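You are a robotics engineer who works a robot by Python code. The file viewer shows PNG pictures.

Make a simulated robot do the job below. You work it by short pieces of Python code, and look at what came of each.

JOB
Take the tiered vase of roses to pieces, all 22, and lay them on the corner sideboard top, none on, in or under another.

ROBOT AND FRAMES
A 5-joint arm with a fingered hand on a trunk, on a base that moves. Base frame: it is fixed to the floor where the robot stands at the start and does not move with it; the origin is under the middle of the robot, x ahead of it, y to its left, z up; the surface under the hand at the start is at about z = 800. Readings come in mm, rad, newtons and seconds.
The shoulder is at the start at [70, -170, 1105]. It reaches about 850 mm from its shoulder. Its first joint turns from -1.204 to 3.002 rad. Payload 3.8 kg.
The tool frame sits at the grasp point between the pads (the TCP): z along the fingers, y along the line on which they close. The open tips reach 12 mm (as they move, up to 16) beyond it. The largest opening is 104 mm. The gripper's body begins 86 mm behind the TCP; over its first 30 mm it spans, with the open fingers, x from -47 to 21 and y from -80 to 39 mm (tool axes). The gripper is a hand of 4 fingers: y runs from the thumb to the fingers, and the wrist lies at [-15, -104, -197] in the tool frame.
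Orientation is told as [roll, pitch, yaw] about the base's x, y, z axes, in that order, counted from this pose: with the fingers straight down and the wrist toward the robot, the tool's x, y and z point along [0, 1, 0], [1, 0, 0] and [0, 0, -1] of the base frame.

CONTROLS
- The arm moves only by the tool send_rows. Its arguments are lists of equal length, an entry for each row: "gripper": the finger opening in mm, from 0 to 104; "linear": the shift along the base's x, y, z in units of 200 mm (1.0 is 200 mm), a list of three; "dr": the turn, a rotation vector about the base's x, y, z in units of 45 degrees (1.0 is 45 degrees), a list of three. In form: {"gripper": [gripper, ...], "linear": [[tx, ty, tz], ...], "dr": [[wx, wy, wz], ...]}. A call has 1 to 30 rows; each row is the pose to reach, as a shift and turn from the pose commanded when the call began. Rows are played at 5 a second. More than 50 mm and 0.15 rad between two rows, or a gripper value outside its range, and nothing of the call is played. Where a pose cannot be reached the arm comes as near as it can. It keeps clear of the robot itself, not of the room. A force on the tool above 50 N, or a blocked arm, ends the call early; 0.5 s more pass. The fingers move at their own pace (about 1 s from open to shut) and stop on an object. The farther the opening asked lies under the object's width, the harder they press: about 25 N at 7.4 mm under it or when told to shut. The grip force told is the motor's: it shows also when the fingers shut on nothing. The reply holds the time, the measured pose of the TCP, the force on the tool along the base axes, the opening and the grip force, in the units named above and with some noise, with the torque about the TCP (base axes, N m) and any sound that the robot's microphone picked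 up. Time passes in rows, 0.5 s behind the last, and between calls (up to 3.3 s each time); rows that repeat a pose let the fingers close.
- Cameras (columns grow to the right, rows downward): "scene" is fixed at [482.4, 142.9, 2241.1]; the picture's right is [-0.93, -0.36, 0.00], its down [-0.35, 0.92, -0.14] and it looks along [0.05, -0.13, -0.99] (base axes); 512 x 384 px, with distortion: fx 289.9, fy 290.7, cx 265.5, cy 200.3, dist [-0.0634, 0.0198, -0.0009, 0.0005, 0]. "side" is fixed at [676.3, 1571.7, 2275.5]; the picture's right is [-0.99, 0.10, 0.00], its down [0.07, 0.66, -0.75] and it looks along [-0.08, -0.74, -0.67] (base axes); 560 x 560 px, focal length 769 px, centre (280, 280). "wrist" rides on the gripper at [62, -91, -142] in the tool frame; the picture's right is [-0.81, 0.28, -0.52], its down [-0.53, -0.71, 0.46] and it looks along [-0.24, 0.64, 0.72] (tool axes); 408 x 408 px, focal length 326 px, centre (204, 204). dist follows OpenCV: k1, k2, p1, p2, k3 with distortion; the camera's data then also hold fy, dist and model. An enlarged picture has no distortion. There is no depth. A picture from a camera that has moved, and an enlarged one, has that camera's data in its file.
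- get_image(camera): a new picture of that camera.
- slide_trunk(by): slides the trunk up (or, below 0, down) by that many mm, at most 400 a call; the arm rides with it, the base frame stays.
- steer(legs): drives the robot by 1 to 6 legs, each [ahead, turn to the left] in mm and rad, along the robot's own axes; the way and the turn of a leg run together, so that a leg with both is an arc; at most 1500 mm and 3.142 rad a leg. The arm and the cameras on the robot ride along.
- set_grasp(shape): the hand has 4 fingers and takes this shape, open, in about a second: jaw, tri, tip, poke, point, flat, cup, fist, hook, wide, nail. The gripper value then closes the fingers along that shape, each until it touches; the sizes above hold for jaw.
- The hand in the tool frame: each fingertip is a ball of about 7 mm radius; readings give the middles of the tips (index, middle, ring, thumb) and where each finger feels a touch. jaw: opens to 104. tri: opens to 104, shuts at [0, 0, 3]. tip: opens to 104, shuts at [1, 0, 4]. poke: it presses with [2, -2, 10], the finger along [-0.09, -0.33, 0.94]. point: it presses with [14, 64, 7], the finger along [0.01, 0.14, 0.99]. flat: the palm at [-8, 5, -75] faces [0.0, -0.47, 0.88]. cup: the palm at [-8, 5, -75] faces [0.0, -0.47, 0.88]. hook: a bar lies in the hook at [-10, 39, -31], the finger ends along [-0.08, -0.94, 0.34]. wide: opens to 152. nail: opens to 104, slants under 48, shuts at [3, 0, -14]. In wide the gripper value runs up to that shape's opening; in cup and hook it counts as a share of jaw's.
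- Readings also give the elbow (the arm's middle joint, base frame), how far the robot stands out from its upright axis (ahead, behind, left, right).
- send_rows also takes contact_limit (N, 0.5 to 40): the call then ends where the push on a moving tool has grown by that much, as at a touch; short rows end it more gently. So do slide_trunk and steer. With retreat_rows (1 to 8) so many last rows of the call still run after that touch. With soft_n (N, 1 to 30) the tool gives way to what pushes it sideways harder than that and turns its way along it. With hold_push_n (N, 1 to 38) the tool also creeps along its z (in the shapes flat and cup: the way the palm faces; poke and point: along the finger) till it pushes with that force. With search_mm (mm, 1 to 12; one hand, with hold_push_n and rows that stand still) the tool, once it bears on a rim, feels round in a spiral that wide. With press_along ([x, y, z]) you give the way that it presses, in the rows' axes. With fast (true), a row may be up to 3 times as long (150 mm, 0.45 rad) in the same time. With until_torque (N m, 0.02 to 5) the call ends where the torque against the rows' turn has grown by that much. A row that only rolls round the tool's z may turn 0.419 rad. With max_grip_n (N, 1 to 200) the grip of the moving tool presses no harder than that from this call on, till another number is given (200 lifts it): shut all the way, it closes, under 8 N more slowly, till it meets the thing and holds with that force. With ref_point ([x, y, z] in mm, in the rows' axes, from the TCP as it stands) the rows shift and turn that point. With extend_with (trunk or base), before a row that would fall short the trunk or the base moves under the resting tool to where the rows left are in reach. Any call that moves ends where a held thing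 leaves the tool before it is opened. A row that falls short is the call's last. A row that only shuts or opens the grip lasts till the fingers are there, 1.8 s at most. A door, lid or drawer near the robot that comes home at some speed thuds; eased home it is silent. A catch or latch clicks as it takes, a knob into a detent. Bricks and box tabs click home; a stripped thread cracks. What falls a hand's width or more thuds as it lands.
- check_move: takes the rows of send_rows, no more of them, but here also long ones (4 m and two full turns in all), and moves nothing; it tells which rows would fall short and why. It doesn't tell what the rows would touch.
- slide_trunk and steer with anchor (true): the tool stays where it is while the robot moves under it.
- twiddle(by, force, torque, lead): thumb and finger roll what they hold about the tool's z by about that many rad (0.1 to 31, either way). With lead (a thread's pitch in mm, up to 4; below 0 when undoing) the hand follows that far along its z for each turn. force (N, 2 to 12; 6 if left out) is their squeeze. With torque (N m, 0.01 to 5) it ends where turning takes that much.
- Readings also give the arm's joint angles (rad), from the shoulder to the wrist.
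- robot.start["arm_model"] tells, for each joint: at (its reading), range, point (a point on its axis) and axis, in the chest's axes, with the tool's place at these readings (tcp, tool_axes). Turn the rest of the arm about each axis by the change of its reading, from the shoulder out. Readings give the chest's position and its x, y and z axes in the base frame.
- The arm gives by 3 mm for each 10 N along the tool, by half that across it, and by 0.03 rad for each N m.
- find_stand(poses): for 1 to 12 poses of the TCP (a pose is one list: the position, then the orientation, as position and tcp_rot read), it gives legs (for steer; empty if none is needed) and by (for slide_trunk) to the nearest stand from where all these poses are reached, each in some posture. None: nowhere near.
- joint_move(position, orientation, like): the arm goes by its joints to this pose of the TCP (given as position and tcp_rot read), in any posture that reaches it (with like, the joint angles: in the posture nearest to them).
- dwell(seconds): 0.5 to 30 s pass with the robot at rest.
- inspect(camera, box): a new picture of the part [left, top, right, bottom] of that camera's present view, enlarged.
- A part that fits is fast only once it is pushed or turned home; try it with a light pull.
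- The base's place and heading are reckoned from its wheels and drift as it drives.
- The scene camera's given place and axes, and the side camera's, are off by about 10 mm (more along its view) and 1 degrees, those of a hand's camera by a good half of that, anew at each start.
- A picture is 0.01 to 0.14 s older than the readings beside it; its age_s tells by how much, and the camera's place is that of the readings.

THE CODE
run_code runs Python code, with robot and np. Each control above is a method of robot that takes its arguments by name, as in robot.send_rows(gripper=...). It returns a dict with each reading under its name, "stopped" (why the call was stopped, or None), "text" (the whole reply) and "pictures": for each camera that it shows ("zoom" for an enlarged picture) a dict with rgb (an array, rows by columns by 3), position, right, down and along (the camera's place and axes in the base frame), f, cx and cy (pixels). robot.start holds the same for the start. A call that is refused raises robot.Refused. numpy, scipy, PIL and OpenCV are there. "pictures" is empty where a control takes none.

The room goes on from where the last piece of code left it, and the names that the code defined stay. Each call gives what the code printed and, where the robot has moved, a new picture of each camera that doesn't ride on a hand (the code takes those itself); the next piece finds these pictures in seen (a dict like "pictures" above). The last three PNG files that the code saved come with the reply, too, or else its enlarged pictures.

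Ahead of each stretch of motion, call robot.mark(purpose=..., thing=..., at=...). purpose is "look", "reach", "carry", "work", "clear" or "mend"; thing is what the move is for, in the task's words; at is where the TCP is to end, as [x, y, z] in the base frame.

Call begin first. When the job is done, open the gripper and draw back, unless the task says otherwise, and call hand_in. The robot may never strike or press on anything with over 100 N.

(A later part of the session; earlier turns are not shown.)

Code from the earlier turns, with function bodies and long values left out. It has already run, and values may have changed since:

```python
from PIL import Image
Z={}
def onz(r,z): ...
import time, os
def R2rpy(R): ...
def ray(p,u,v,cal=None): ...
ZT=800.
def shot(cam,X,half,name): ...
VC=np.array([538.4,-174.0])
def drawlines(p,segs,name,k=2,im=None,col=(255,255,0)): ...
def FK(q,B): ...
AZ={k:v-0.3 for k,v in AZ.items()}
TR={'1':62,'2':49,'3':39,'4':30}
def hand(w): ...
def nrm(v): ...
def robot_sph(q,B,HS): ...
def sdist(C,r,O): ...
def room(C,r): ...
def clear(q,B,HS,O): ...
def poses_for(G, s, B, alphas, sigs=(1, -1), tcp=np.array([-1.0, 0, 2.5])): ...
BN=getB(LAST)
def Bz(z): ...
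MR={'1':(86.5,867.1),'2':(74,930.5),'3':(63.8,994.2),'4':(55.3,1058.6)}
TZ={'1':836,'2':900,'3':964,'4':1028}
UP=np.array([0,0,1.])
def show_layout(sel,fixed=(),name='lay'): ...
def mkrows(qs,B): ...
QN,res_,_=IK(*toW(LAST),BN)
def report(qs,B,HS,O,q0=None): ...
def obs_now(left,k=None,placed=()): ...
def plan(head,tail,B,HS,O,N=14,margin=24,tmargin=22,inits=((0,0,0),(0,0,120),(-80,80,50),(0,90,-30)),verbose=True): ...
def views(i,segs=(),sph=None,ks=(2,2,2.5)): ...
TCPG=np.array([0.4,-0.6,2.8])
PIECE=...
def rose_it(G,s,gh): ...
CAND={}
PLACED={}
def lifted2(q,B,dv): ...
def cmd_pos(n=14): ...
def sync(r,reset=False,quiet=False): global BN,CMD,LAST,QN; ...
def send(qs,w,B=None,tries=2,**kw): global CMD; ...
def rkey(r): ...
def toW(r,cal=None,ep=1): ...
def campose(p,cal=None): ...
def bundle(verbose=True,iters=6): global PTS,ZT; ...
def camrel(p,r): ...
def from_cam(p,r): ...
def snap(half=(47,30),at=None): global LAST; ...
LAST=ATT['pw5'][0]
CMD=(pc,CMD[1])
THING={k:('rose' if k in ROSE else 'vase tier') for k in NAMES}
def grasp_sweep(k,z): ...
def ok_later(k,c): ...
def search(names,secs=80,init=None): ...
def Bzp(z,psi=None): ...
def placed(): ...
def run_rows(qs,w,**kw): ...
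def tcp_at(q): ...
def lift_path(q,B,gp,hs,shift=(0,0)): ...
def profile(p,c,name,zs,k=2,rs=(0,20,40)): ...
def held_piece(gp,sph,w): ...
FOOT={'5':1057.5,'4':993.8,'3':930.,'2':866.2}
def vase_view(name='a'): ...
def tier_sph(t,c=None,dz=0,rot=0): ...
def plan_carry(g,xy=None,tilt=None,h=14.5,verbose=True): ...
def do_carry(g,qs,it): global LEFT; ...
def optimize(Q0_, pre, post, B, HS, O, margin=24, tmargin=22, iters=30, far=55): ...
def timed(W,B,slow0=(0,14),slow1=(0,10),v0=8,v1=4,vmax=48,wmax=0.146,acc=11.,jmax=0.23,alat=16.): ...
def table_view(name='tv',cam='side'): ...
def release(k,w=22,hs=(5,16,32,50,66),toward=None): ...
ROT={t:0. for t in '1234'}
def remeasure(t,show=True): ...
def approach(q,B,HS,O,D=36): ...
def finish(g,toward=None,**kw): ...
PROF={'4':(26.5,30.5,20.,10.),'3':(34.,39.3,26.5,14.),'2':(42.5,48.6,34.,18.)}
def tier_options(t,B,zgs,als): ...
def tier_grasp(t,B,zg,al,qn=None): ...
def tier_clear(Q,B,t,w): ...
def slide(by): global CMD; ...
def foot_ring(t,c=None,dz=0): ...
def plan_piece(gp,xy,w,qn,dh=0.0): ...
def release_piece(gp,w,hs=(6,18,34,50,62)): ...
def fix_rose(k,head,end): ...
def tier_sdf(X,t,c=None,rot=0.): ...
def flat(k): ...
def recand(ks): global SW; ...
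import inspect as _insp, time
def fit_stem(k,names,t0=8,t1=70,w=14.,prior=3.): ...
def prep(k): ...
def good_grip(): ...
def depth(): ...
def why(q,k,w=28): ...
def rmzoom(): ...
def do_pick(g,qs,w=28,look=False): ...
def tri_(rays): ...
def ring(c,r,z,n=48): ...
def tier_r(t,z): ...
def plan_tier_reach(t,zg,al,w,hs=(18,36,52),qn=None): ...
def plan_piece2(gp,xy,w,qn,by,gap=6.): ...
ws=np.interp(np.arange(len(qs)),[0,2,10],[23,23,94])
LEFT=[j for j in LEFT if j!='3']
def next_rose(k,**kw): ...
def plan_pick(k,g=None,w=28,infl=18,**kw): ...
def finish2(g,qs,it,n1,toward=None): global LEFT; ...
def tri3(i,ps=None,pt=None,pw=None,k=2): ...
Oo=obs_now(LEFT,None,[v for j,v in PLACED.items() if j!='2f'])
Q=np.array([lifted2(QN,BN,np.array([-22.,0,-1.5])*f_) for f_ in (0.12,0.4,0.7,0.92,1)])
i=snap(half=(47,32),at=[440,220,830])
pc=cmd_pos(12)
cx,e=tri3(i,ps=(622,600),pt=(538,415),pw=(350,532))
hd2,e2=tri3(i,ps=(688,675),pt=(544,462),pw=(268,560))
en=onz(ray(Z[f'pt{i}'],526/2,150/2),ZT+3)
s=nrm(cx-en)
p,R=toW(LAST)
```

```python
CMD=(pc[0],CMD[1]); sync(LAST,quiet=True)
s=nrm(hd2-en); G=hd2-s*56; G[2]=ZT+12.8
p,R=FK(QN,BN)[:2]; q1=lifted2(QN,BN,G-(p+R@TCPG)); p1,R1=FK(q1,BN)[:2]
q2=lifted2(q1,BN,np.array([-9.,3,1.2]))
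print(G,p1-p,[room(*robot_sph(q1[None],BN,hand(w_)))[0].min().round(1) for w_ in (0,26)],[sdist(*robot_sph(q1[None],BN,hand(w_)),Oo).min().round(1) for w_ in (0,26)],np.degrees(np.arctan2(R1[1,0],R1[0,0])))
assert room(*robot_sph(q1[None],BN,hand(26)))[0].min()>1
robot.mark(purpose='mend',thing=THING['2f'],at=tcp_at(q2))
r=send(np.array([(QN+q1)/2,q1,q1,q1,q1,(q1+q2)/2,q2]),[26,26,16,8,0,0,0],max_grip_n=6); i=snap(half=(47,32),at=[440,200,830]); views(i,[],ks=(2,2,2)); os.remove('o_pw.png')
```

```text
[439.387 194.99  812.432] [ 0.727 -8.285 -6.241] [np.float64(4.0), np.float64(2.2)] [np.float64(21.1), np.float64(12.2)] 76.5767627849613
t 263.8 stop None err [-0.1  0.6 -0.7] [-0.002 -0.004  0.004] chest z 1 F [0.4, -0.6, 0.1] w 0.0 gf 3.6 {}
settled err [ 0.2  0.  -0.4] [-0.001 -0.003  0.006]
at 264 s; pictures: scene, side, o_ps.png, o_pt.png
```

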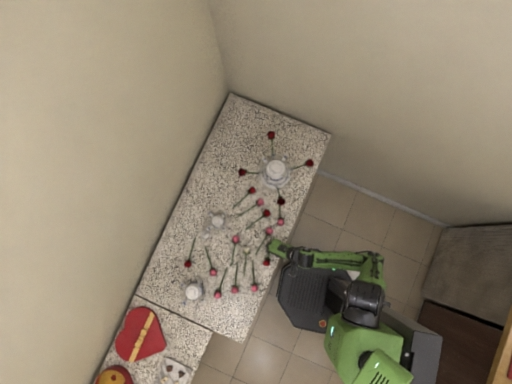

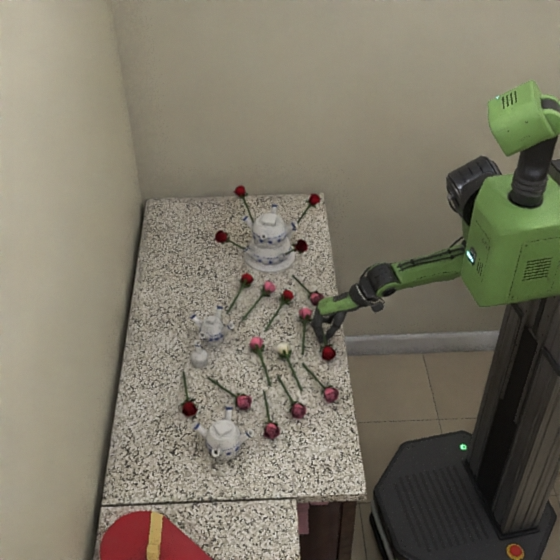

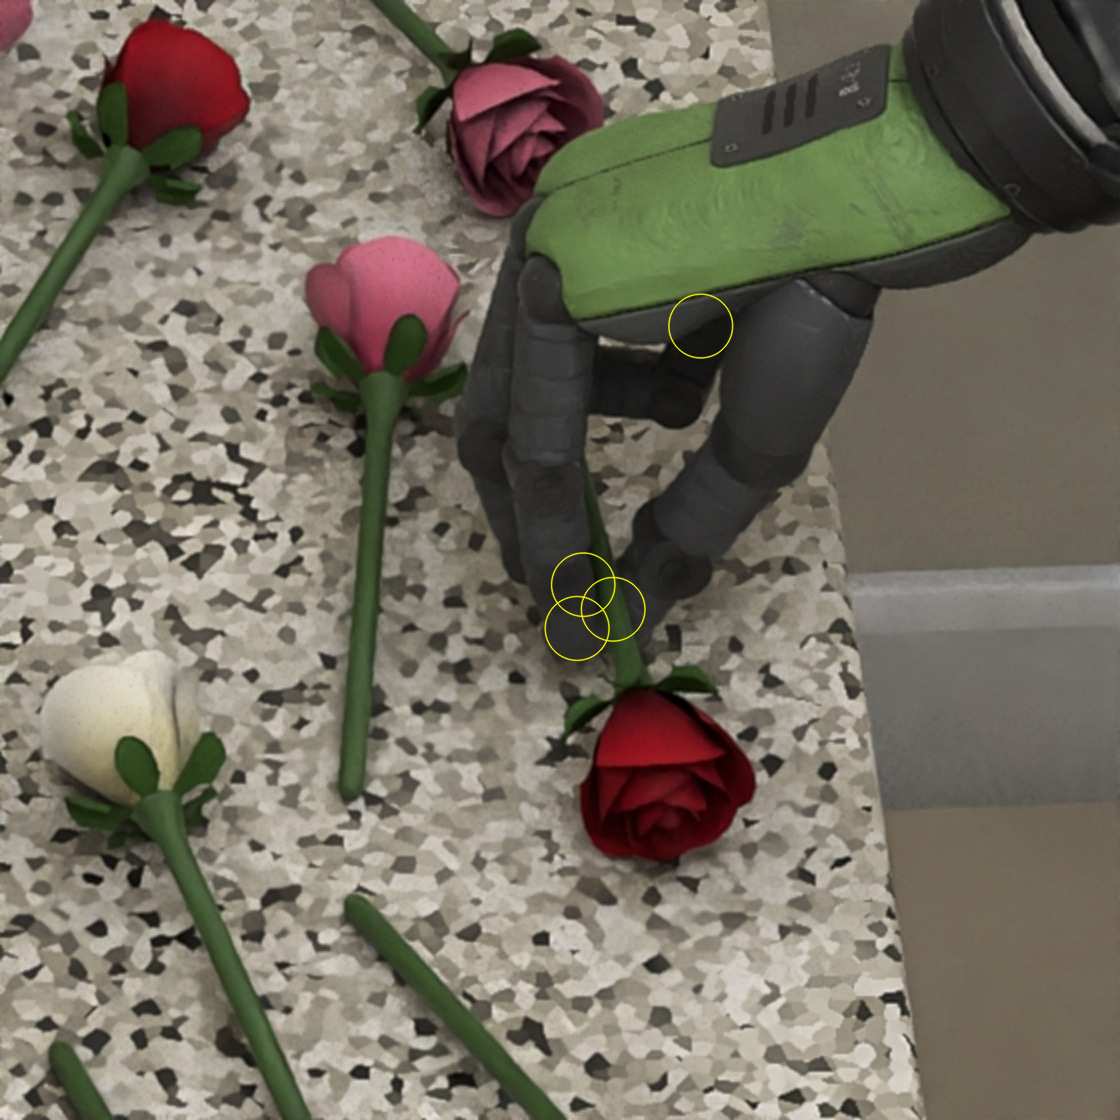

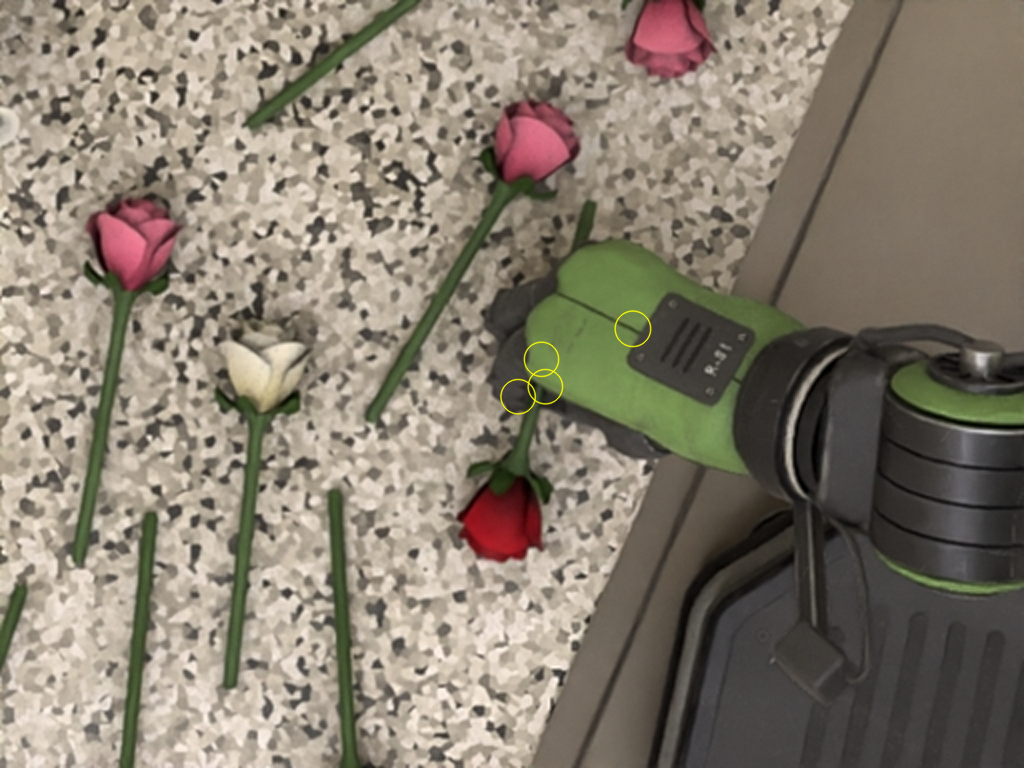

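```python
hd3,e=tri3(i,ps=(662,770),pt=(502,522)); en3=onz(ray(Z[f'pt{i}'],590/2,203/2),ZT+15); print(hd3,e,en3)
hd3[2]=ZT+18; en3[2]=ZT+3; PLACED['2f']=rose_it(hd3,nrm(hd3-en3),0)
r=release('2f',toward=VC); table_view(cam='scene'); os.rename('tv.png','tvs.png'); table_view()
```

```text
[427.224 254.407 821.528] [np.float64(0.2), np.float64(0.2)] [437.237 122.172 814.632]
release [-0.  -0.6] [25. 30. 39. 48. 51.] [ 6. 13. 24. 42. 60.]
t 266.4 stop None err [ 1.1 -2.1 -0.9] [-0.005 -0.    -0.002] chest z 1 F [0.5, 0.3, 0.2] w 20.8 gf 0.1 {}
at 266 s; pictures: scene, side, tvs.png, tv.png
```

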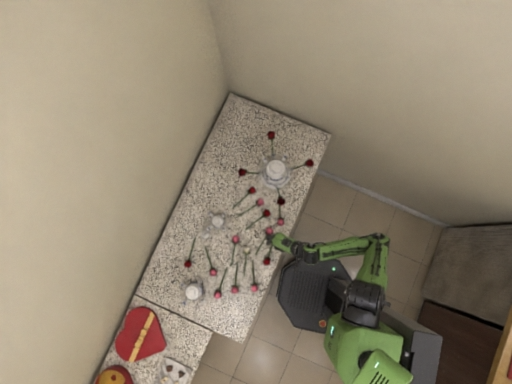

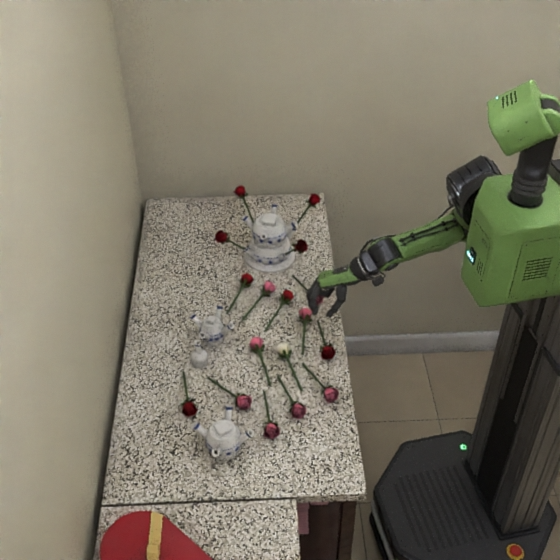

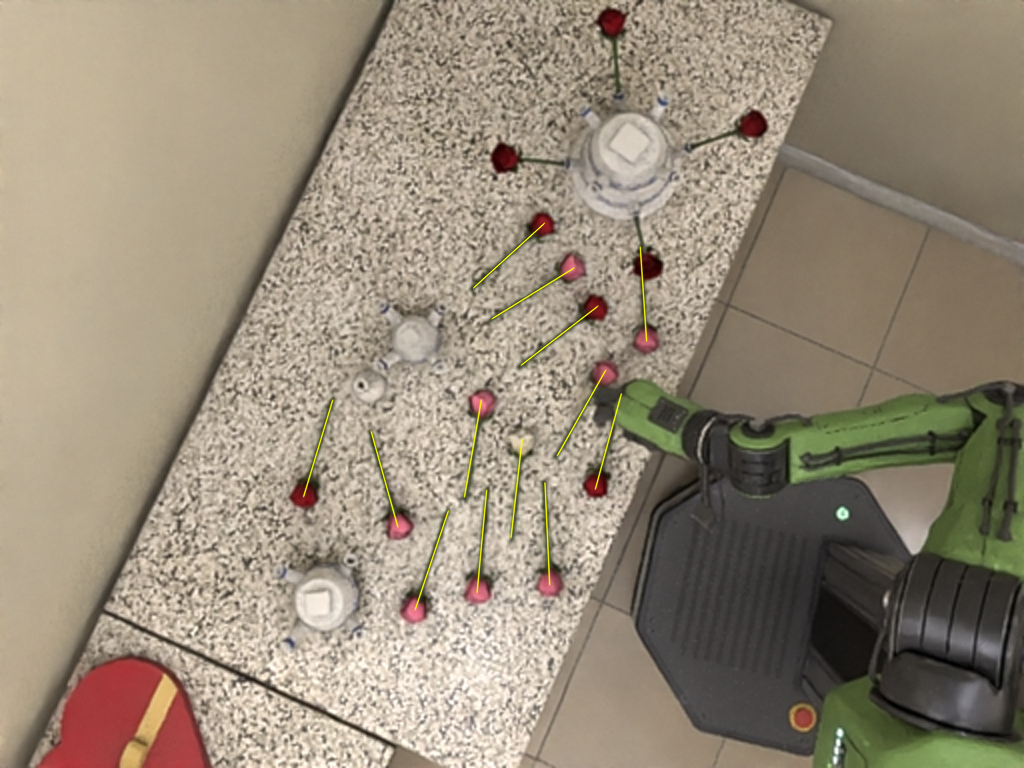

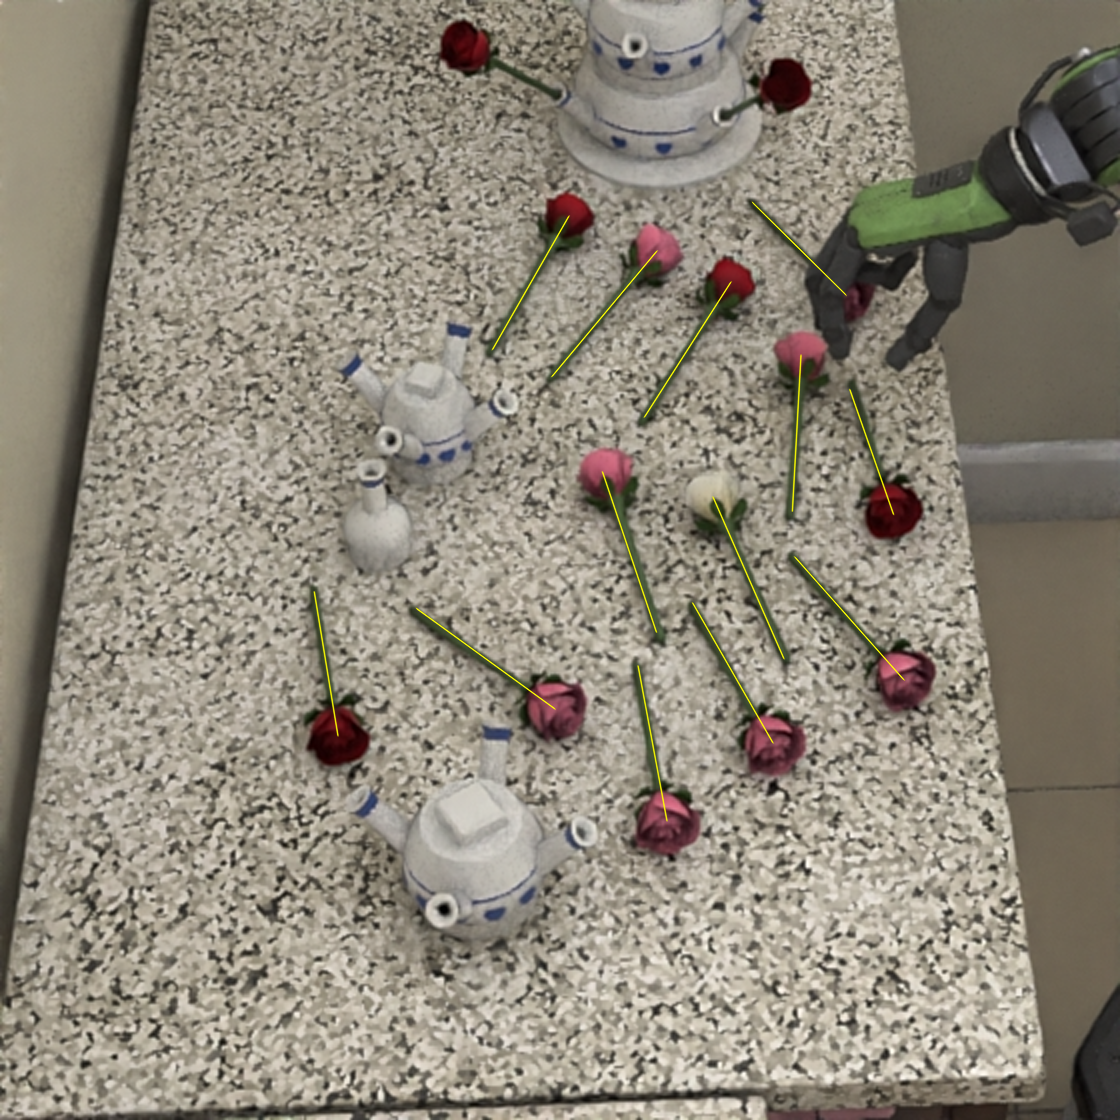

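```python
fix_rose('2f',(892,511),(852,384))
shot('side',[*VC,900],47,'x1'); shot('scene',[*VC,900],32,'x2')
segs=[]
for z in (0,14,30,44,63.8):
    P=ring(VC,tier_r('2',min(z,63.5)),FOOT['2']+z); segs+=[[a,b] for a,b in zip(P[:-1:2],P[1::2])]
a=np.radians(AZ['h'])+ROT['2']; u=np.array([np.cos(a),np.sin(a),0]); v=np.array([-np.sin(a),np.cos(a),0]); c0=np.r_[VC,FOOT['2']+73.7]; P=[c0+20*(i_*u+j_*v) for i_,j_ in ((1,1),(1,-1),(-1,-1),(-1,1),(1,1))]; segs+=[[a,b] for a,b in zip(P[:-1],P[1:])]
drawlines(Z['x1'],segs,'a',2); drawlines(Z['x2'],segs,'b',2)
print(AZ, MR)
tier_options('2',BN,(40,44,48),(55,60,65,70,100,104,108,112,116))
```

```text
2f [ 1. -3. -0.] [-2. -5. -0.]
{'h': -17.3, 'g': 27.7, 'f': 72.7, 'e': 117.7, 'd': 162.7, 'c': 207.7, 'b': 252.7, 'a': 297.7} {'1': (86.5, 867.1), '2': (74, 930.5), '3': (63.8, 994.2), '4': (55.3, 1058.6)}
2 1288 zg 40 al 104.0 yaw -77.0 body/peg/spout [ 0 -2  4  3 -2  6] others 30.0 [ 0.45  0.77  1.18 -1.66  1.03]
2 1288 zg 40 al 108.0 yaw -68.0 body/peg/spout [ 0  0 13  3  0 14] others 28.0 [ 0.42  0.77  1.22 -1.62  0.88]
2 1288 zg 40 al 112.0 yaw -58.0 body/peg/spout [-1  0  7  3  0  7] others 26.0 [ 0.38  0.78  1.27 -1.57  0.74]
2 1288 zg 40 al 116.0 yaw -49.0 body/peg/spout [-1  0 -1  3  0 -1] others 26.0 [ 0.33  0.79  1.33 -1.52  0.61]
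2 1288 zg 44 al 104.0 yaw -78.0 body/peg/spout [1 2 4 5 2 6] others 33.0 [ 0.46  0.77  1.19 -1.67  1.04]
2 1288 zg 44 al 108.0 yaw -68.0 body/peg/spout [ 1  4 13  5  4 15] others 32.0 [ 0.42  0.78  1.23 -1.63  0.88]
2 1288 zg 44 al 112.0 yaw -59.0 body/peg/spout [ 1  3  9  5  3 10] others 30.0 [ 0.38  0.78  1.28 -1.58  0.74]
2 1288 zg 44 al 116.0 yaw -49.0 body/peg/spout [1 4 1 4 4 1] others 29.0 [ 0.34  0.79  1.33 -1.53  0.61]
2 1288 zg 48 al 104.0 yaw -78.0 body/peg/spout [3 6 4 6 6 6] others 37.0 [ 0.46  0.77  1.19 -1.69  1.04]
2 1288 zg 48 al 108.0 yaw -68.0 body/peg/spout [ 3  7 13  6  7 15] others 35.0 [ 0.43  0.78  1.23 -1.64  0.88]
2 1288 zg 48 al 112.0 yaw -59.0 body/peg/spout [ 3  7 12  6  7 12] others 34.0 [ 0.39  0.78  1.28 -1.6   0.74]
2 1288 zg 48 al 116.0 yaw -50.0 body/peg/spout [3 8 3 6 8 3] others 33.0 [ 0.34  0.79  1.34 -1.55  0.61]
at 266 s; pictures: a.png, b.png
```

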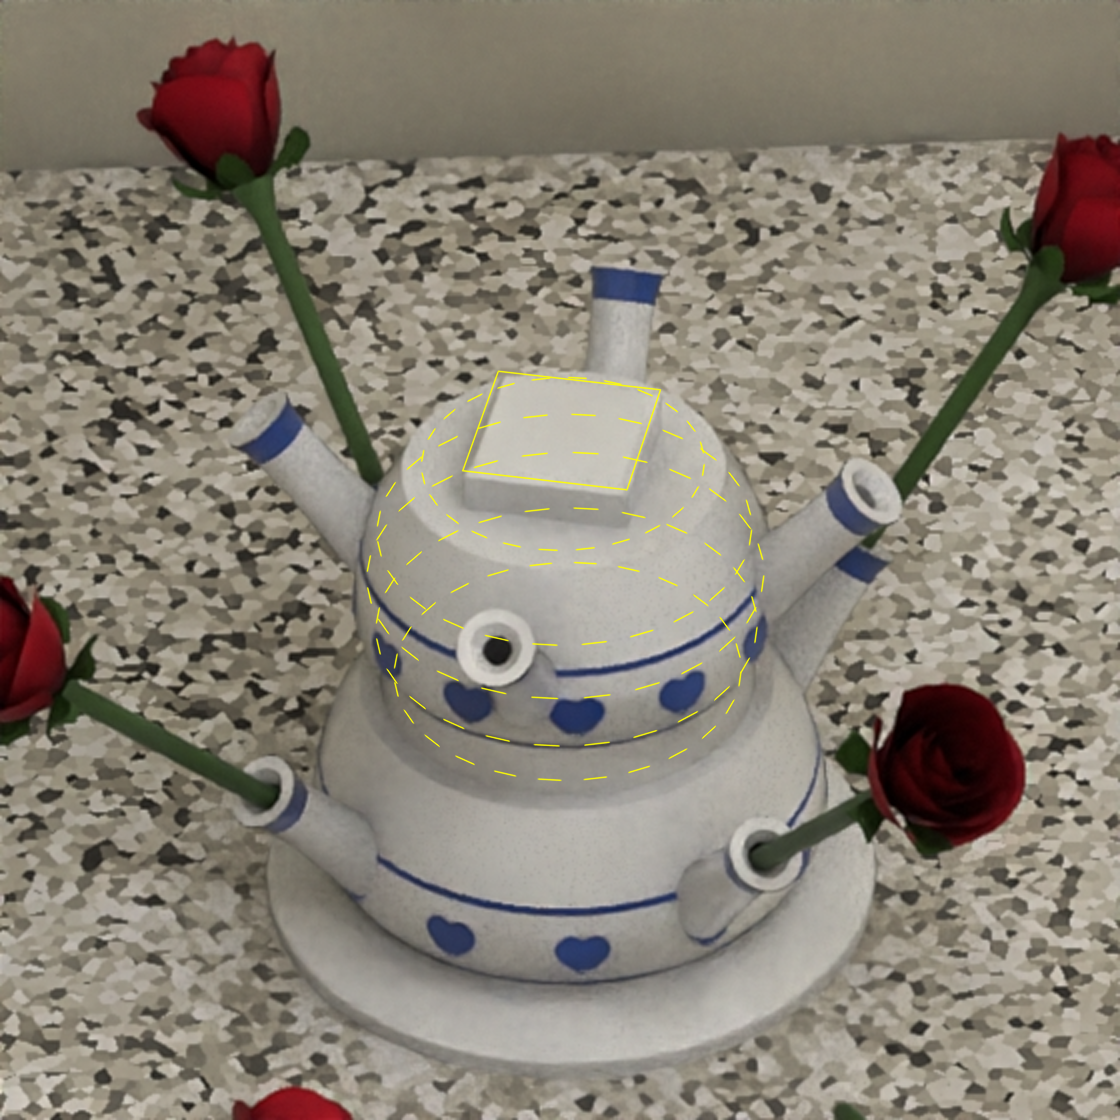

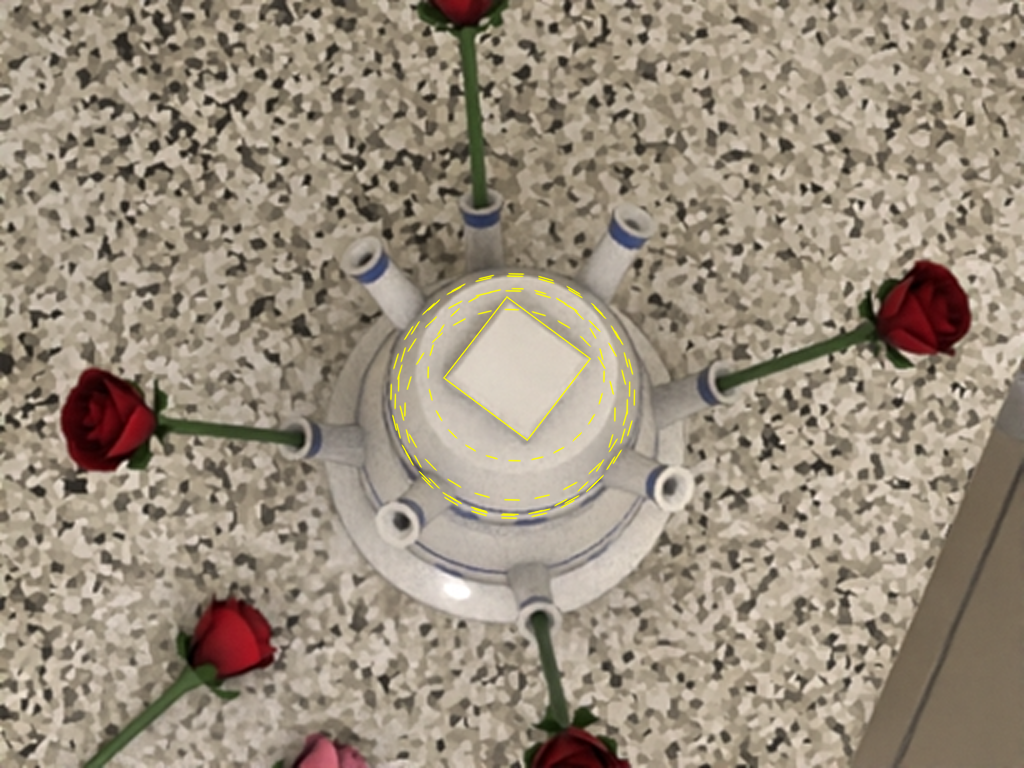

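```python
PROF['2']=(46.5,51.2,39.0,20.0)
shot('side',[*VC,930],20,'x3'); a=np.radians(AZ['h'])+ROT['2']; segs=[]
for z in (73.7,63.7):
    c0=np.r_[VC,FOOT['2']+z]; P=[c0+20*(i_*u+j_*v) for i_,j_ in ((1,1),(1,-1),(-1,-1),(-1,1),(1,1))]; segs+=[[A_,A_+(B_-A_)*0.2] for A_,B_ in zip(P[:-1],P[1:])]+[[B_,B_+(A_-B_)*0.2] for A_,B_ in zip(P[:-1],P[1:])]
drawlines(Z['x3'],segs,'a',2)
for al in (84,86,87,88,89,90):
    gp=tier_grasp('2',BN,72,al); R=FK(gp['q'],BN)[1]; print(al,np.degrees(np.arctan2(R[1,1],R[0,1])).round(1),gp['q'].round(2),tier_clear(gp['q'][None],BN,'2',58),clear(gp['q'][None],BN,hand(58),obs_now(LEFT,'2',placed())).round())
print(np.degrees(a)-90)
for z in (1210,1230):
    qq,_,_=poses_for(np.r_[765,-40,ZT+72],UP,Bz(z),[np.radians(88)],sigs=(1,)); print(z,qq.round(2))
```

```text
84 -120.5 [ 0.52  0.78  1.18 -1.9   1.79] [[-1, 7, 16]] [50.]
86 -118.0 [ 0.53  0.78  1.17 -1.9   1.73] [[0, 8, 16]] [50.]
87 -116.5 [ 0.54  0.78  1.16 -1.89  1.7 ] [[0, 8, 16]] [51.]
88 -114.9 [ 0.54  0.78  1.16 -1.89  1.66] [[0, 9, 16]] [51.]
89 -113.3 [ 0.54  0.78  1.16 -1.88  1.63] [[0, 9, 17]] [51.]
90 -111.5 [ 0.54  0.78  1.16 -1.88  1.59] [[0, 9, 17]] [51.]
-107.24396817928906
1210 [[ 1.02  0.48  0.58 -1.05  0.47]]
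1230 [[ 1.03  0.47  0.49 -0.96  0.46]]
at 266 s; pictures: a.png
```

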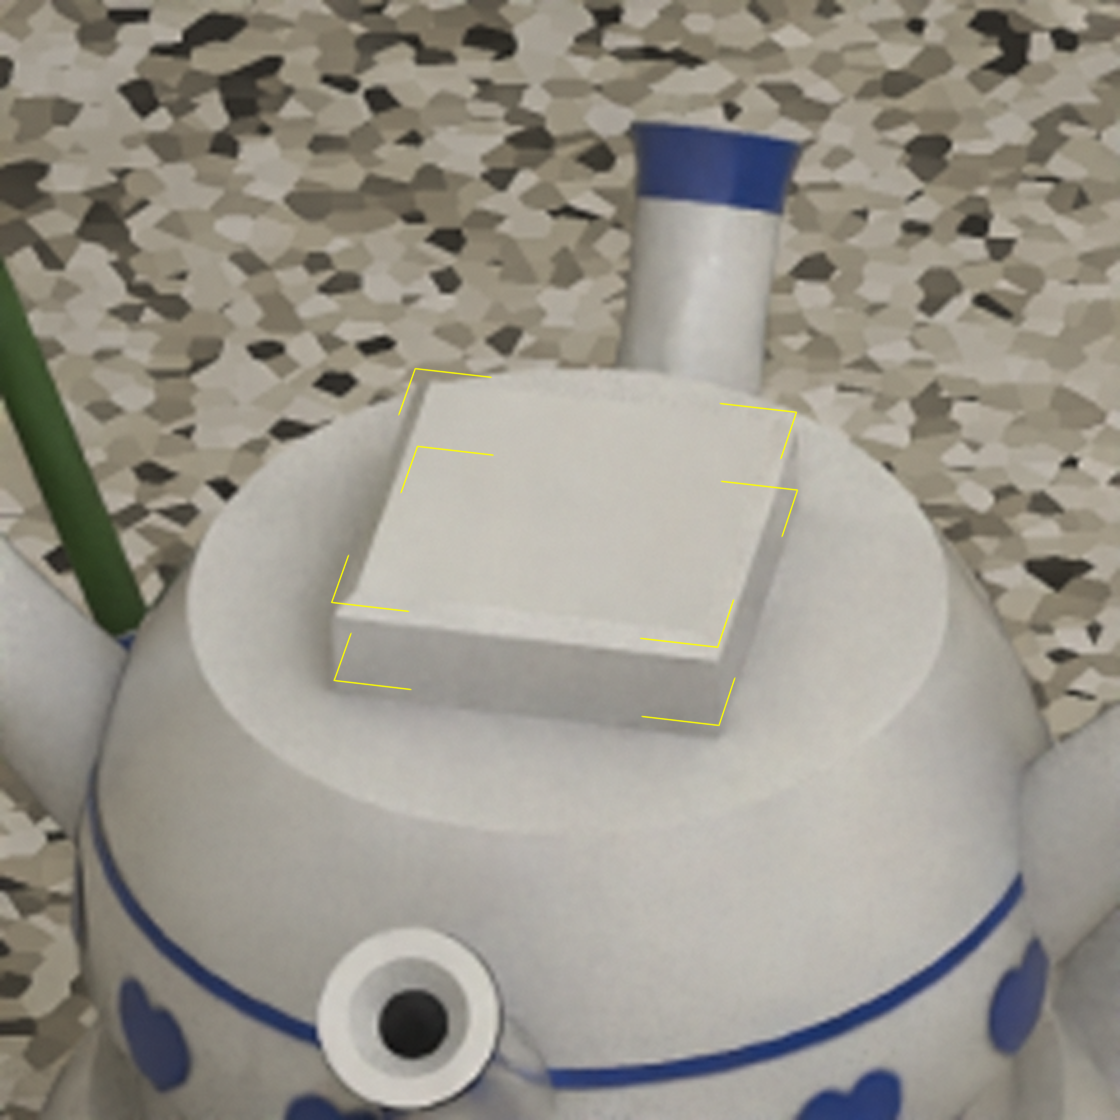

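```python
for al in (91,92,92.5,93):
    gp=tier_grasp('2',BN,71.5,al); R=FK(gp['q'],BN)[1]; L,e=lift_path(gp['q'],BN,gp,(10,20,30,40)); print(al,np.degrees(np.arctan2(R[1,1],R[0,1])).round(1),gp['q'].round(2),L[:,3].round(3),e)
```

```text
91 -109.6 [ 0.54  0.78  1.15 -1.87  1.56] [-1.894 -1.919 -1.942 -1.964] 0.01252381292265648
92 -107.7 [ 0.54  0.78  1.15 -1.86  1.52] [-1.887 -1.912 -1.936 -1.958] 0.01199315385540214
92.5 -106.7 [ 0.54  0.78  1.15 -1.86  1.5 ] [-1.884 -1.909 -1.932 -1.954] 0.011700426007326263
93 -105.7 [ 0.54  0.78  1.15 -1.85  1.48] [-1.88  -1.905 -1.929 -1.951] 0.011394346822507265
at 266 s; pictures: none, as the robot has not moved
```

```python
print(PIECE['2'],TR,TZ)
PIECE['2'].update(al=92.3,zg=FOOT['2']+71.5,w=44); TR['2']=max(TR['2'],51)
recand(LEFT); SEL=search(LEFT,25); show_layout(SEL,placed()); print({k:(CAND[k][SEL[k]]['G'][:2].round().tolist(),round(np.degrees(CAND[k][SEL[k]].get('T',0)))) for k in LEFT})
print([c_['G'][:2].tolist() for c_ in CAND['2']])
```

```text
{'al': 108, 'zg': 906, 'w': 94, 'foot': 866, 'R': 82} {'1': 62, '2': 49, '3': 39, '4': 30} {'1': 836, '2': 900, '3': 964, '4': 1028}
{'2': 10, '1a': 106, '1c': 130, '1g': 116, '1e': 154}
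[16, 16, 16, 16, 18, 17, 16, 16, 17, 17, 17, 17, 16, 16, 17, 16, 16, 17, 16, 16, 16, 16, 18, 18, 17, 16, 16, 16, 16, 16, 17, 16, 18, 16, 16, 16, 16, 17, 16, 17, 16, 16, 16, 16, 16, 16, 18, 16, 16, 18, 17, 16, 17, 17, 20, 17, 16, 17, 16, 20, 16, 16, 16, 16, 16, 17, 16, 16, 16, 16, 17, 16, 16, 16, 17, 16, 20, 16, 16, 17, 16, 16, 16, 16, 17, 16, 18, 18, 16, 16, 17, 16, 17, 16, 16, 17, 16, 17, 16, 16] 15.712286318292133
{'2': 41, '1e': 37, '1g': 37, '1c': 37, '1a': 26}
{'2': ([765.0, -40.0], 0), '1a': ([825.0, 180.0], -10), '1c': ([513.0, -360.0], -10), '1g': ([489.0, -300.0], 0), '1e': ([669.0, -240.0], -10)}
[[753.0, -20.0], [753.0, 0.0], [765.0, -40.0], [765.0, -20.0], [765.0, 0.0], [765.0, 20.0], [777.0, -20.0], [777.0, 0.0], [777.0, 20.0], [789.0, 20.0]]
at 266 s; pictures: lay.png
```

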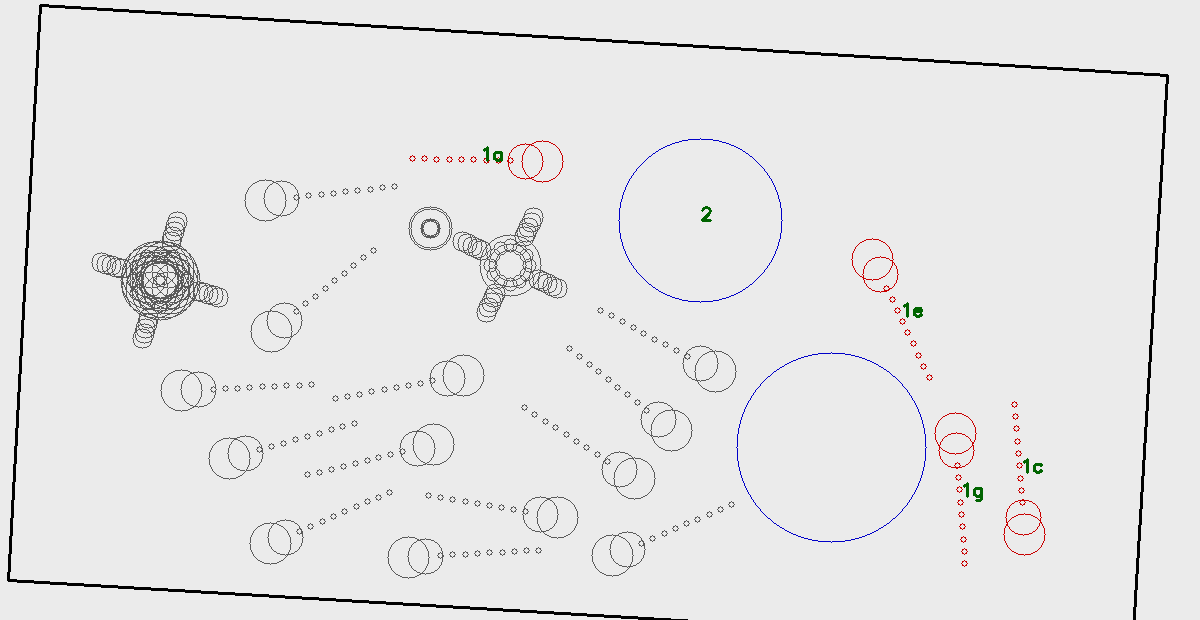

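```python
src=_insp.getsource(plan_piece2).replace("by,gap=6.)","by,gap=6.,hs=(10,22,36))").replace("gp,(10,22,36))","gp,hs)"); exec(src)
gp,qs=plan_tier_reach('2',71.5,92.3,58,hs=(8,17,27)); gp['w']=58
for xy in ([765.,-40],[770.,-20]):
    c=CAND['2'][SEL['2']]; qs2,it,yaw,qp=plan_piece2(gp,np.array(xy),40,c['q'],-80,hs=(8,17,27))
```

```text
plan cost 5751 clear 19.8
rows 17 clear by row [49, 53, 63, 54, 42, 40, 44, 54, 56, 66, 81, 95, 90, 80, 69, 58, 50] table 67.3
own tier body/peg/spout [[69, 69, 57], [67, 59, 64], [64, 54, 53], [56, 46, 48], [45, 36, 44], [33, 27, 39], [20, 17, 31], [8, 10, 23], [0, 9, 17]]
[[441.0, 153.0, 890.0], [455.0, 136.0, 902.0], [473.0, 113.0, 917.0], [491.0, 85.0, 935.0], [508.0, 56.0, 953.0], [523.0, 26.0, 969.0], [535.0, -5.0, 982.0], [544.0, -37.0, 992.0], [550.0, -69.0, 1000.0], [553.0, -100.0, 1004.0], [553.0, -130.0, 1002.0], [549.0, -152.0, 995.0], [544.0, -164.0, 985.0], [539.0, -171.0, 974.0], [538.0, -173.0, 961.0], [538.0, -173.0, 949.0], [538.0, -173.0, 940.0]] 0.8097228443822678 -1.9484159689196734
plan cost 4887 clear 6.8
rows 16 clear by row [-18, -9, 4, 25, 50, 54, 47, 44, 44, 47, 33, 23, 20, 21, 17, 17] table 68.7
descent clear [17, 20, 29, 43, 47] open hand [43.]
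tilt 0.8 yaw 75.0 gap 42 qp [ 1.04  0.48  0.55 -1.03  0.33] wrist min -1.95 J2 0.48 -0.328
[[538.0, -173.0, 949.0], [538.0, -173.0, 960.0], [541.0, -172.0, 980.0], [551.0, -169.0, 1004.0], [565.0, -163.0, 1028.0], [582.0, -155.0, 1051.0], [601.0, -144.0, 1069.0], [624.0, -130.0, 1081.0], [651.0, -113.0, 1086.0], [681.0, -94.0, 1084.0], [713.0, -74.0, 1073.0], [738.0, -59.0, 1052.0], [754.0, -49.0, 1020.0], [762.0, -44.0, 990.0], [765.0, -42.0, 970.0], [766.0, -40.0, 960.0]]
plan cost 4870 clear 6.8
rows 16 clear by row [-18, -9, 4, 24, 49, 54, 48, 45, 44, 47, 32, 24, 22, 24, 23, 25] table 68.7
descent clear [27, 29, 37, 49, 61] open hand [59.]
tilt 0.7 yaw 77.0 gap 37 qp [ 1.03  0.45  0.59 -1.05  0.32] wrist min -1.95 J2 0.45 -0.328
[[538.0, -173.0, 949.0], [538.0, -173.0, 960.0], [540.0, -172.0, 979.0], [550.0, -169.0, 1003.0], [563.0, -162.0, 1027.0], [579.0, -152.0, 1051.0], [598.0, -139.0, 1069.0], [620.0, -123.0, 1081.0], [645.0, -105.0, 1086.0], [674.0, -85.0, 1084.0], [705.0, -63.0, 1072.0], [731.0, -46.0, 1049.0], [751.0, -34.0, 1016.0], [762.0, -27.0, 988.0], [768.0, -23.0, 969.0], [771.0, -20.0, 960.0]]
at 266 s; pictures: none, as the robot has not moved
```

```python
gp=tier_grasp('2',BN,71.8,92.3); gp['q']=lifted2(gp['q'],BN,np.array([0.8,1.2,0])); gp['w']=58
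tail=np.r_[lift_path(gp['q'],BN,gp,(8,17,26))[0][::-1],[gp['q']]]; O=obs_now(LEFT,None,placed())
W=plan([QN],tail,BN,hand(58),O,N=16); qs=timed(W,BN,v0=16,slow1=(16,9),v1=3); report(qs,BN,hand(58),obs_now(LEFT,'2',placed()),QN); print(tier_clear(qs[-7:],BN,'2',58),qs[:,3].min())
qs2,it,yaw,qp=plan_piece2(gp,np.array([770.,-20]),40,c['q'],-80,hs=(8,17,27))
chk=np.r_[qs[3::4],[qs[-1]],qs2]; lin,dr,_=mkrows(chk,BN); t=robot.check_move(gripper=[50]*len(chk),linear=lin,dr=dr)['text'].split('\n')[0]; print(t)
assert t.startswith('every') and len(qs)<27
ws=np.interp(np.arange(len(qs)),[0,2,8],[22,22,58])
robot.mark(purpose='reach',thing=THING['2'],at=tcp_at(qs[-1]))
r=run_rows(np.r_[qs,[qs[-1]]*3],np.r_[ws,[20]*3],max_grip_n=22); print(LAST['fingertips'])
i=snap(); views(i,[],ks=(1.5,1.5,2)); os.remove('o_pt.png')
```

```text
plan cost 5698 clear 18.7
rows 17 clear by row [49, 53, 63, 55, 42, 40, 43, 54, 56, 65, 80, 94, 88, 75, 64, 56, 50] table 67.3
[[64, 54, 53], [56, 46, 47], [44, 34, 42], [28, 22, 35], [15, 13, 27], [7, 9, 21], [0, 8, 17]] -1.9483533255865377
plan cost 4830 clear 6.8
rows 16 clear by row [-18, -9, 4, 24, 49, 54, 48, 45, 44, 47, 32, 23, 22, 24, 24, 25] table 68.6
descent clear [27, 29, 38, 50, 62] open hand [59.]
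tilt 0.7 yaw 77.0 gap 37 qp [ 1.03  0.45  0.59 -1.05  0.32] wrist min -1.95 J2 0.45 -0.328
[[539.0, -171.0, 949.0], [538.0, -171.0, 960.0], [541.0, -171.0, 979.0], [551.0, -168.0, 1003.0], [564.0, -161.0, 1028.0], [580.0, -151.0, 1052.0], [599.0, -139.0, 1070.0], [621.0, -123.0, 1081.0], [647.0, -105.0, 1086.0], [676.0, -85.0, 1084.0], [706.0, -64.0, 1072.0], [732.0, -47.0, 1049.0], [752.0, -35.0, 1016.0], [762.0, -27.0, 988.0], [768.0, -23.0, 970.0], [771.0, -20.0, 960.0]]
would fall short: row 2, 3 (row 2: the arm can't take that pose from this posture; short by 86.0 mm and 0.314 rad; another posture of the arm reaches the last pose; with extend_with the robot looks for a place from which the rows are in reach)
Traceback (most recent call last):
  File "code144", line 6, in <module>
    assert t.startswith('every') and len(qs)<27
           ^^^^^^^^^^^^^^^^^^^^^^^^^^^^^^^^^^^^
AssertionError
at 266 s; pictures: scene, side
```

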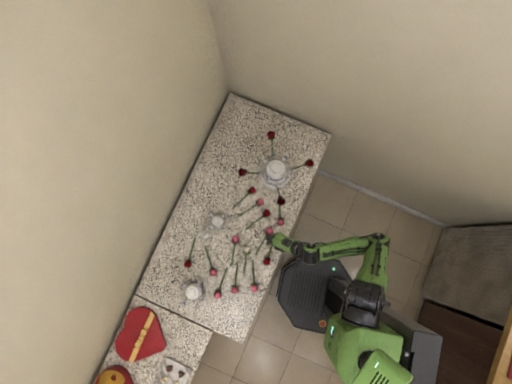

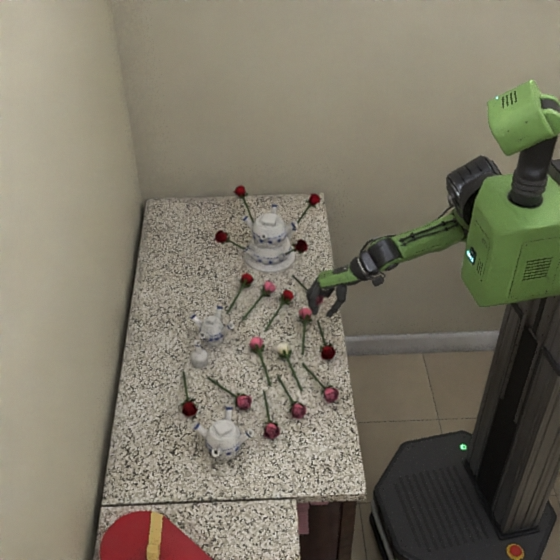

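```python
def chk_rows(Q,w=50):
    lin,dr,_=mkrows(Q,BN); return robot.check_move(gripper=[w]*len(Q),linear=lin,dr=dr)['text'].split('\n')[0]
print(qs.round(2)); print(chk_rows(qs)); print(chk_rows(np.r_[qs,qs2[:13]])); print(chk_rows(np.r_[qs,qs2[1::2],qs2[-1:]]))
```

```text
[[-0.45  0.6   2.33 -1.07  1.04]
 [-0.39  0.62  2.33 -1.19  1.09]
 [-0.29  0.65  2.32 -1.34  1.14]
 [-0.18  0.67  2.29 -1.49  1.19]
 [-0.07  0.69  2.23 -1.62  1.22]
 [ 0.03  0.71  2.16 -1.73  1.25]
 [ 0.13  0.73  2.06 -1.81  1.27]
 [ 0.22  0.75  1.95 -1.87  1.3 ]
 [ 0.3   0.77  1.83 -1.92  1.33]
 [ 0.38  0.79  1.69 -1.94  1.35]
 [ 0.46  0.8   1.54 -1.95  1.39]
 [ 0.52  0.81  1.39 -1.95  1.42]
 [ 0.56  0.81  1.28 -1.94  1.45]
 [ 0.57  0.8   1.2  -1.93  1.48]
 [ 0.56  0.79  1.18 -1.9   1.49]
 [ 0.55  0.78  1.17 -1.88  1.5 ]
 [ 0.54  0.78  1.16 -1.86  1.51]]
every row is in reach
every row is in reach
every row is in reach
at 266 s; pictures: scene, side
```

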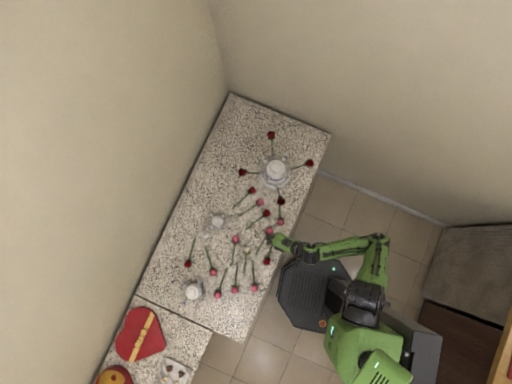

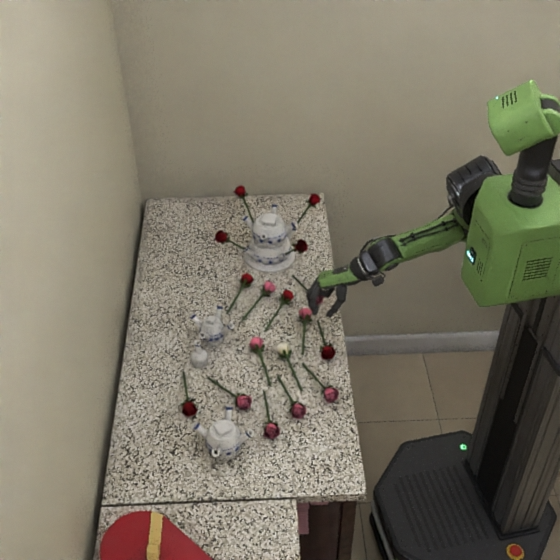

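```python
ws=np.interp(np.arange(len(qs)),[0,2,8],[22,22,58])
robot.mark(purpose='reach',thing=THING['2'],at=tcp_at(qs[-1]))
r=run_rows(np.r_[qs,[qs[-1]]*3],np.r_[ws,[20]*3],max_grip_n=22); print(LAST['fingertips'])
i=snap(); views(i,[],ks=(1.5,1.5,2)); os.remove('o_pt.png')
```

```text
t 271.6 stop None err [ 0.9 -0.4  0.1] [-0.     0.001  0.003] chest z 1 F [-0.7, -1.4, 0.4] w 31.3 gf 21.9 {'mean force': [-0.68, -0.82, 0.43], 'touch': [[9.5, 19.3, 4.0], [-8.1, 19.6, 4.4], None, [-1.3, -20.5, 4.1]]}
[[8.8, 24.1, 4.0], [-8.5, 25.0, 4.0], [-25.9, -6.9, -63.7], [-1.0, -25.1, 3.1]]
settled err [1.5 0.4 0.9] [ 0.004 -0.     0.005]
at 272 s; pictures: scene, side, o_ps.png, o_pw.png
```

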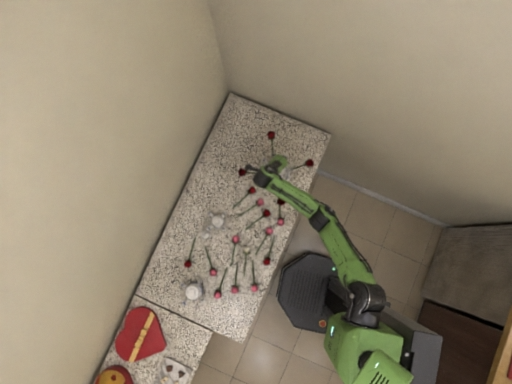

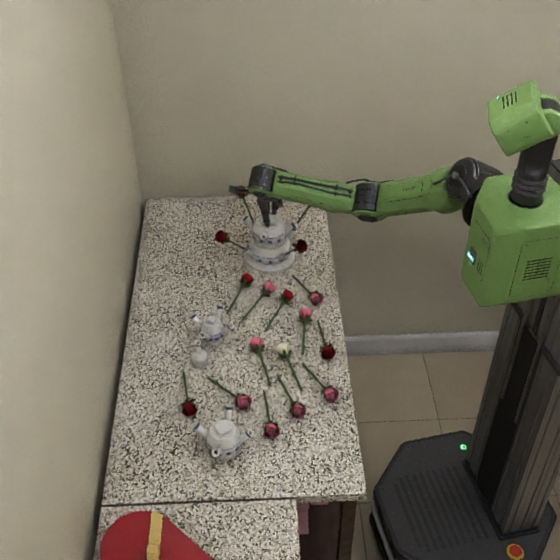

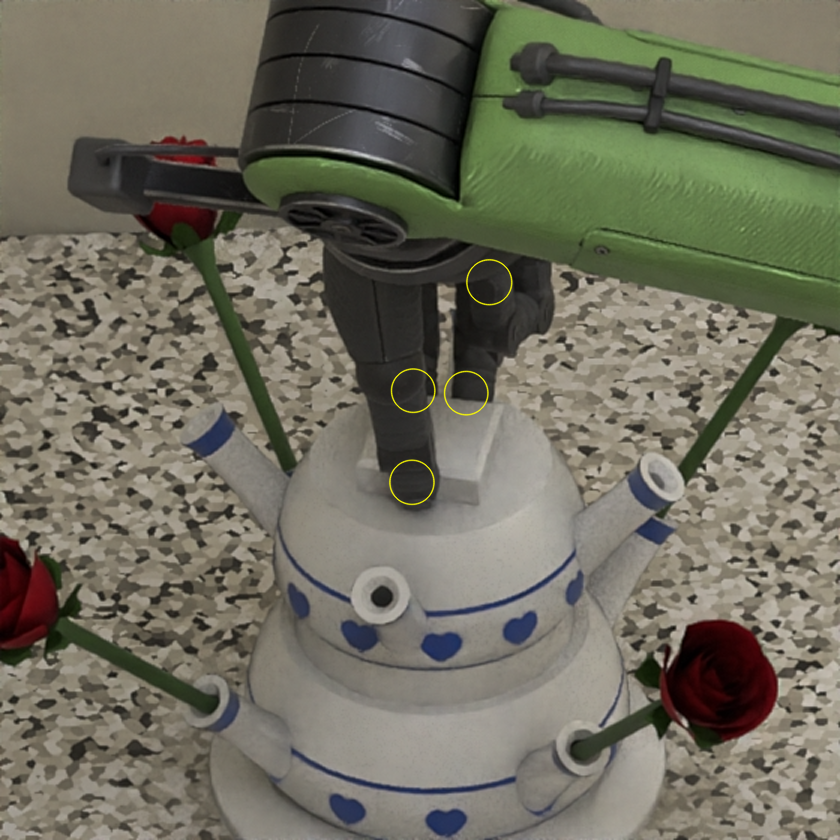

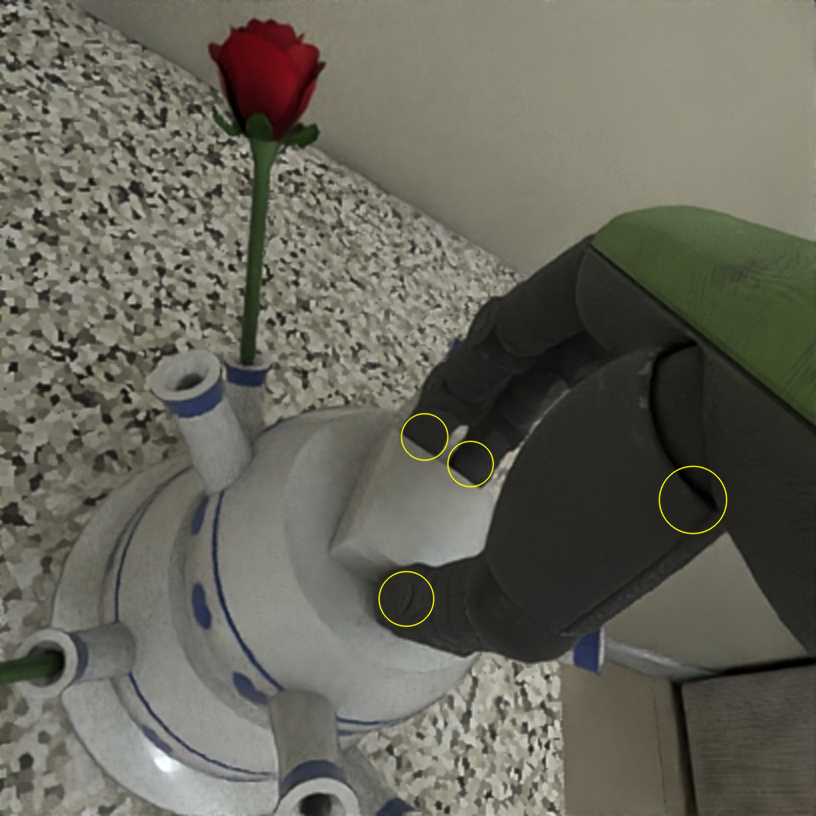

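```python
L=lift_path(gp['q'],BN,gp,(2,5.5,8))[0]
robot.mark(purpose='carry',thing=THING['2'],at=tcp_at(qs2[-1]))
r=send(L,20); print(LAST['fingertips'])
i0=i; i=snap(); a=Z[f'pw{i0}']['rgb'].astype(float); b=Z[f'pw{i}']['rgb'].astype(float)
Image.fromarray(np.concatenate([a,b,(a+b)/2],1).astype(np.uint8)).resize((408*3*3//2,408*3//2),Image.LANCZOS).save('a.png')
Image.fromarray(Z[f'ps{i}']['rgb']).save('b.png')
```

```text
t 273.1 stop stopped in row 3: the held thing left the tool; the commanded pose is now the measured one err [0. 0. 0.] [0. 0. 0.] chest z 1 F [0.4, -0.5, 2.3] w 14.3 gf 17.1 {'stopped in row 3': 'the held thing left the tool; the commanded pose is now the measured one'}
[[8.5, 9.8, 2.4], [-8.7, 7.5, -0.3], [-25.0, -3.9, -65.2], [2.5, 1.4, -3.1]]
settled err [-0.4  0.8 -0.1] [ 0.001 -0.001  0.002]
at 273 s; pictures: scene, side, a.png, b.png
```

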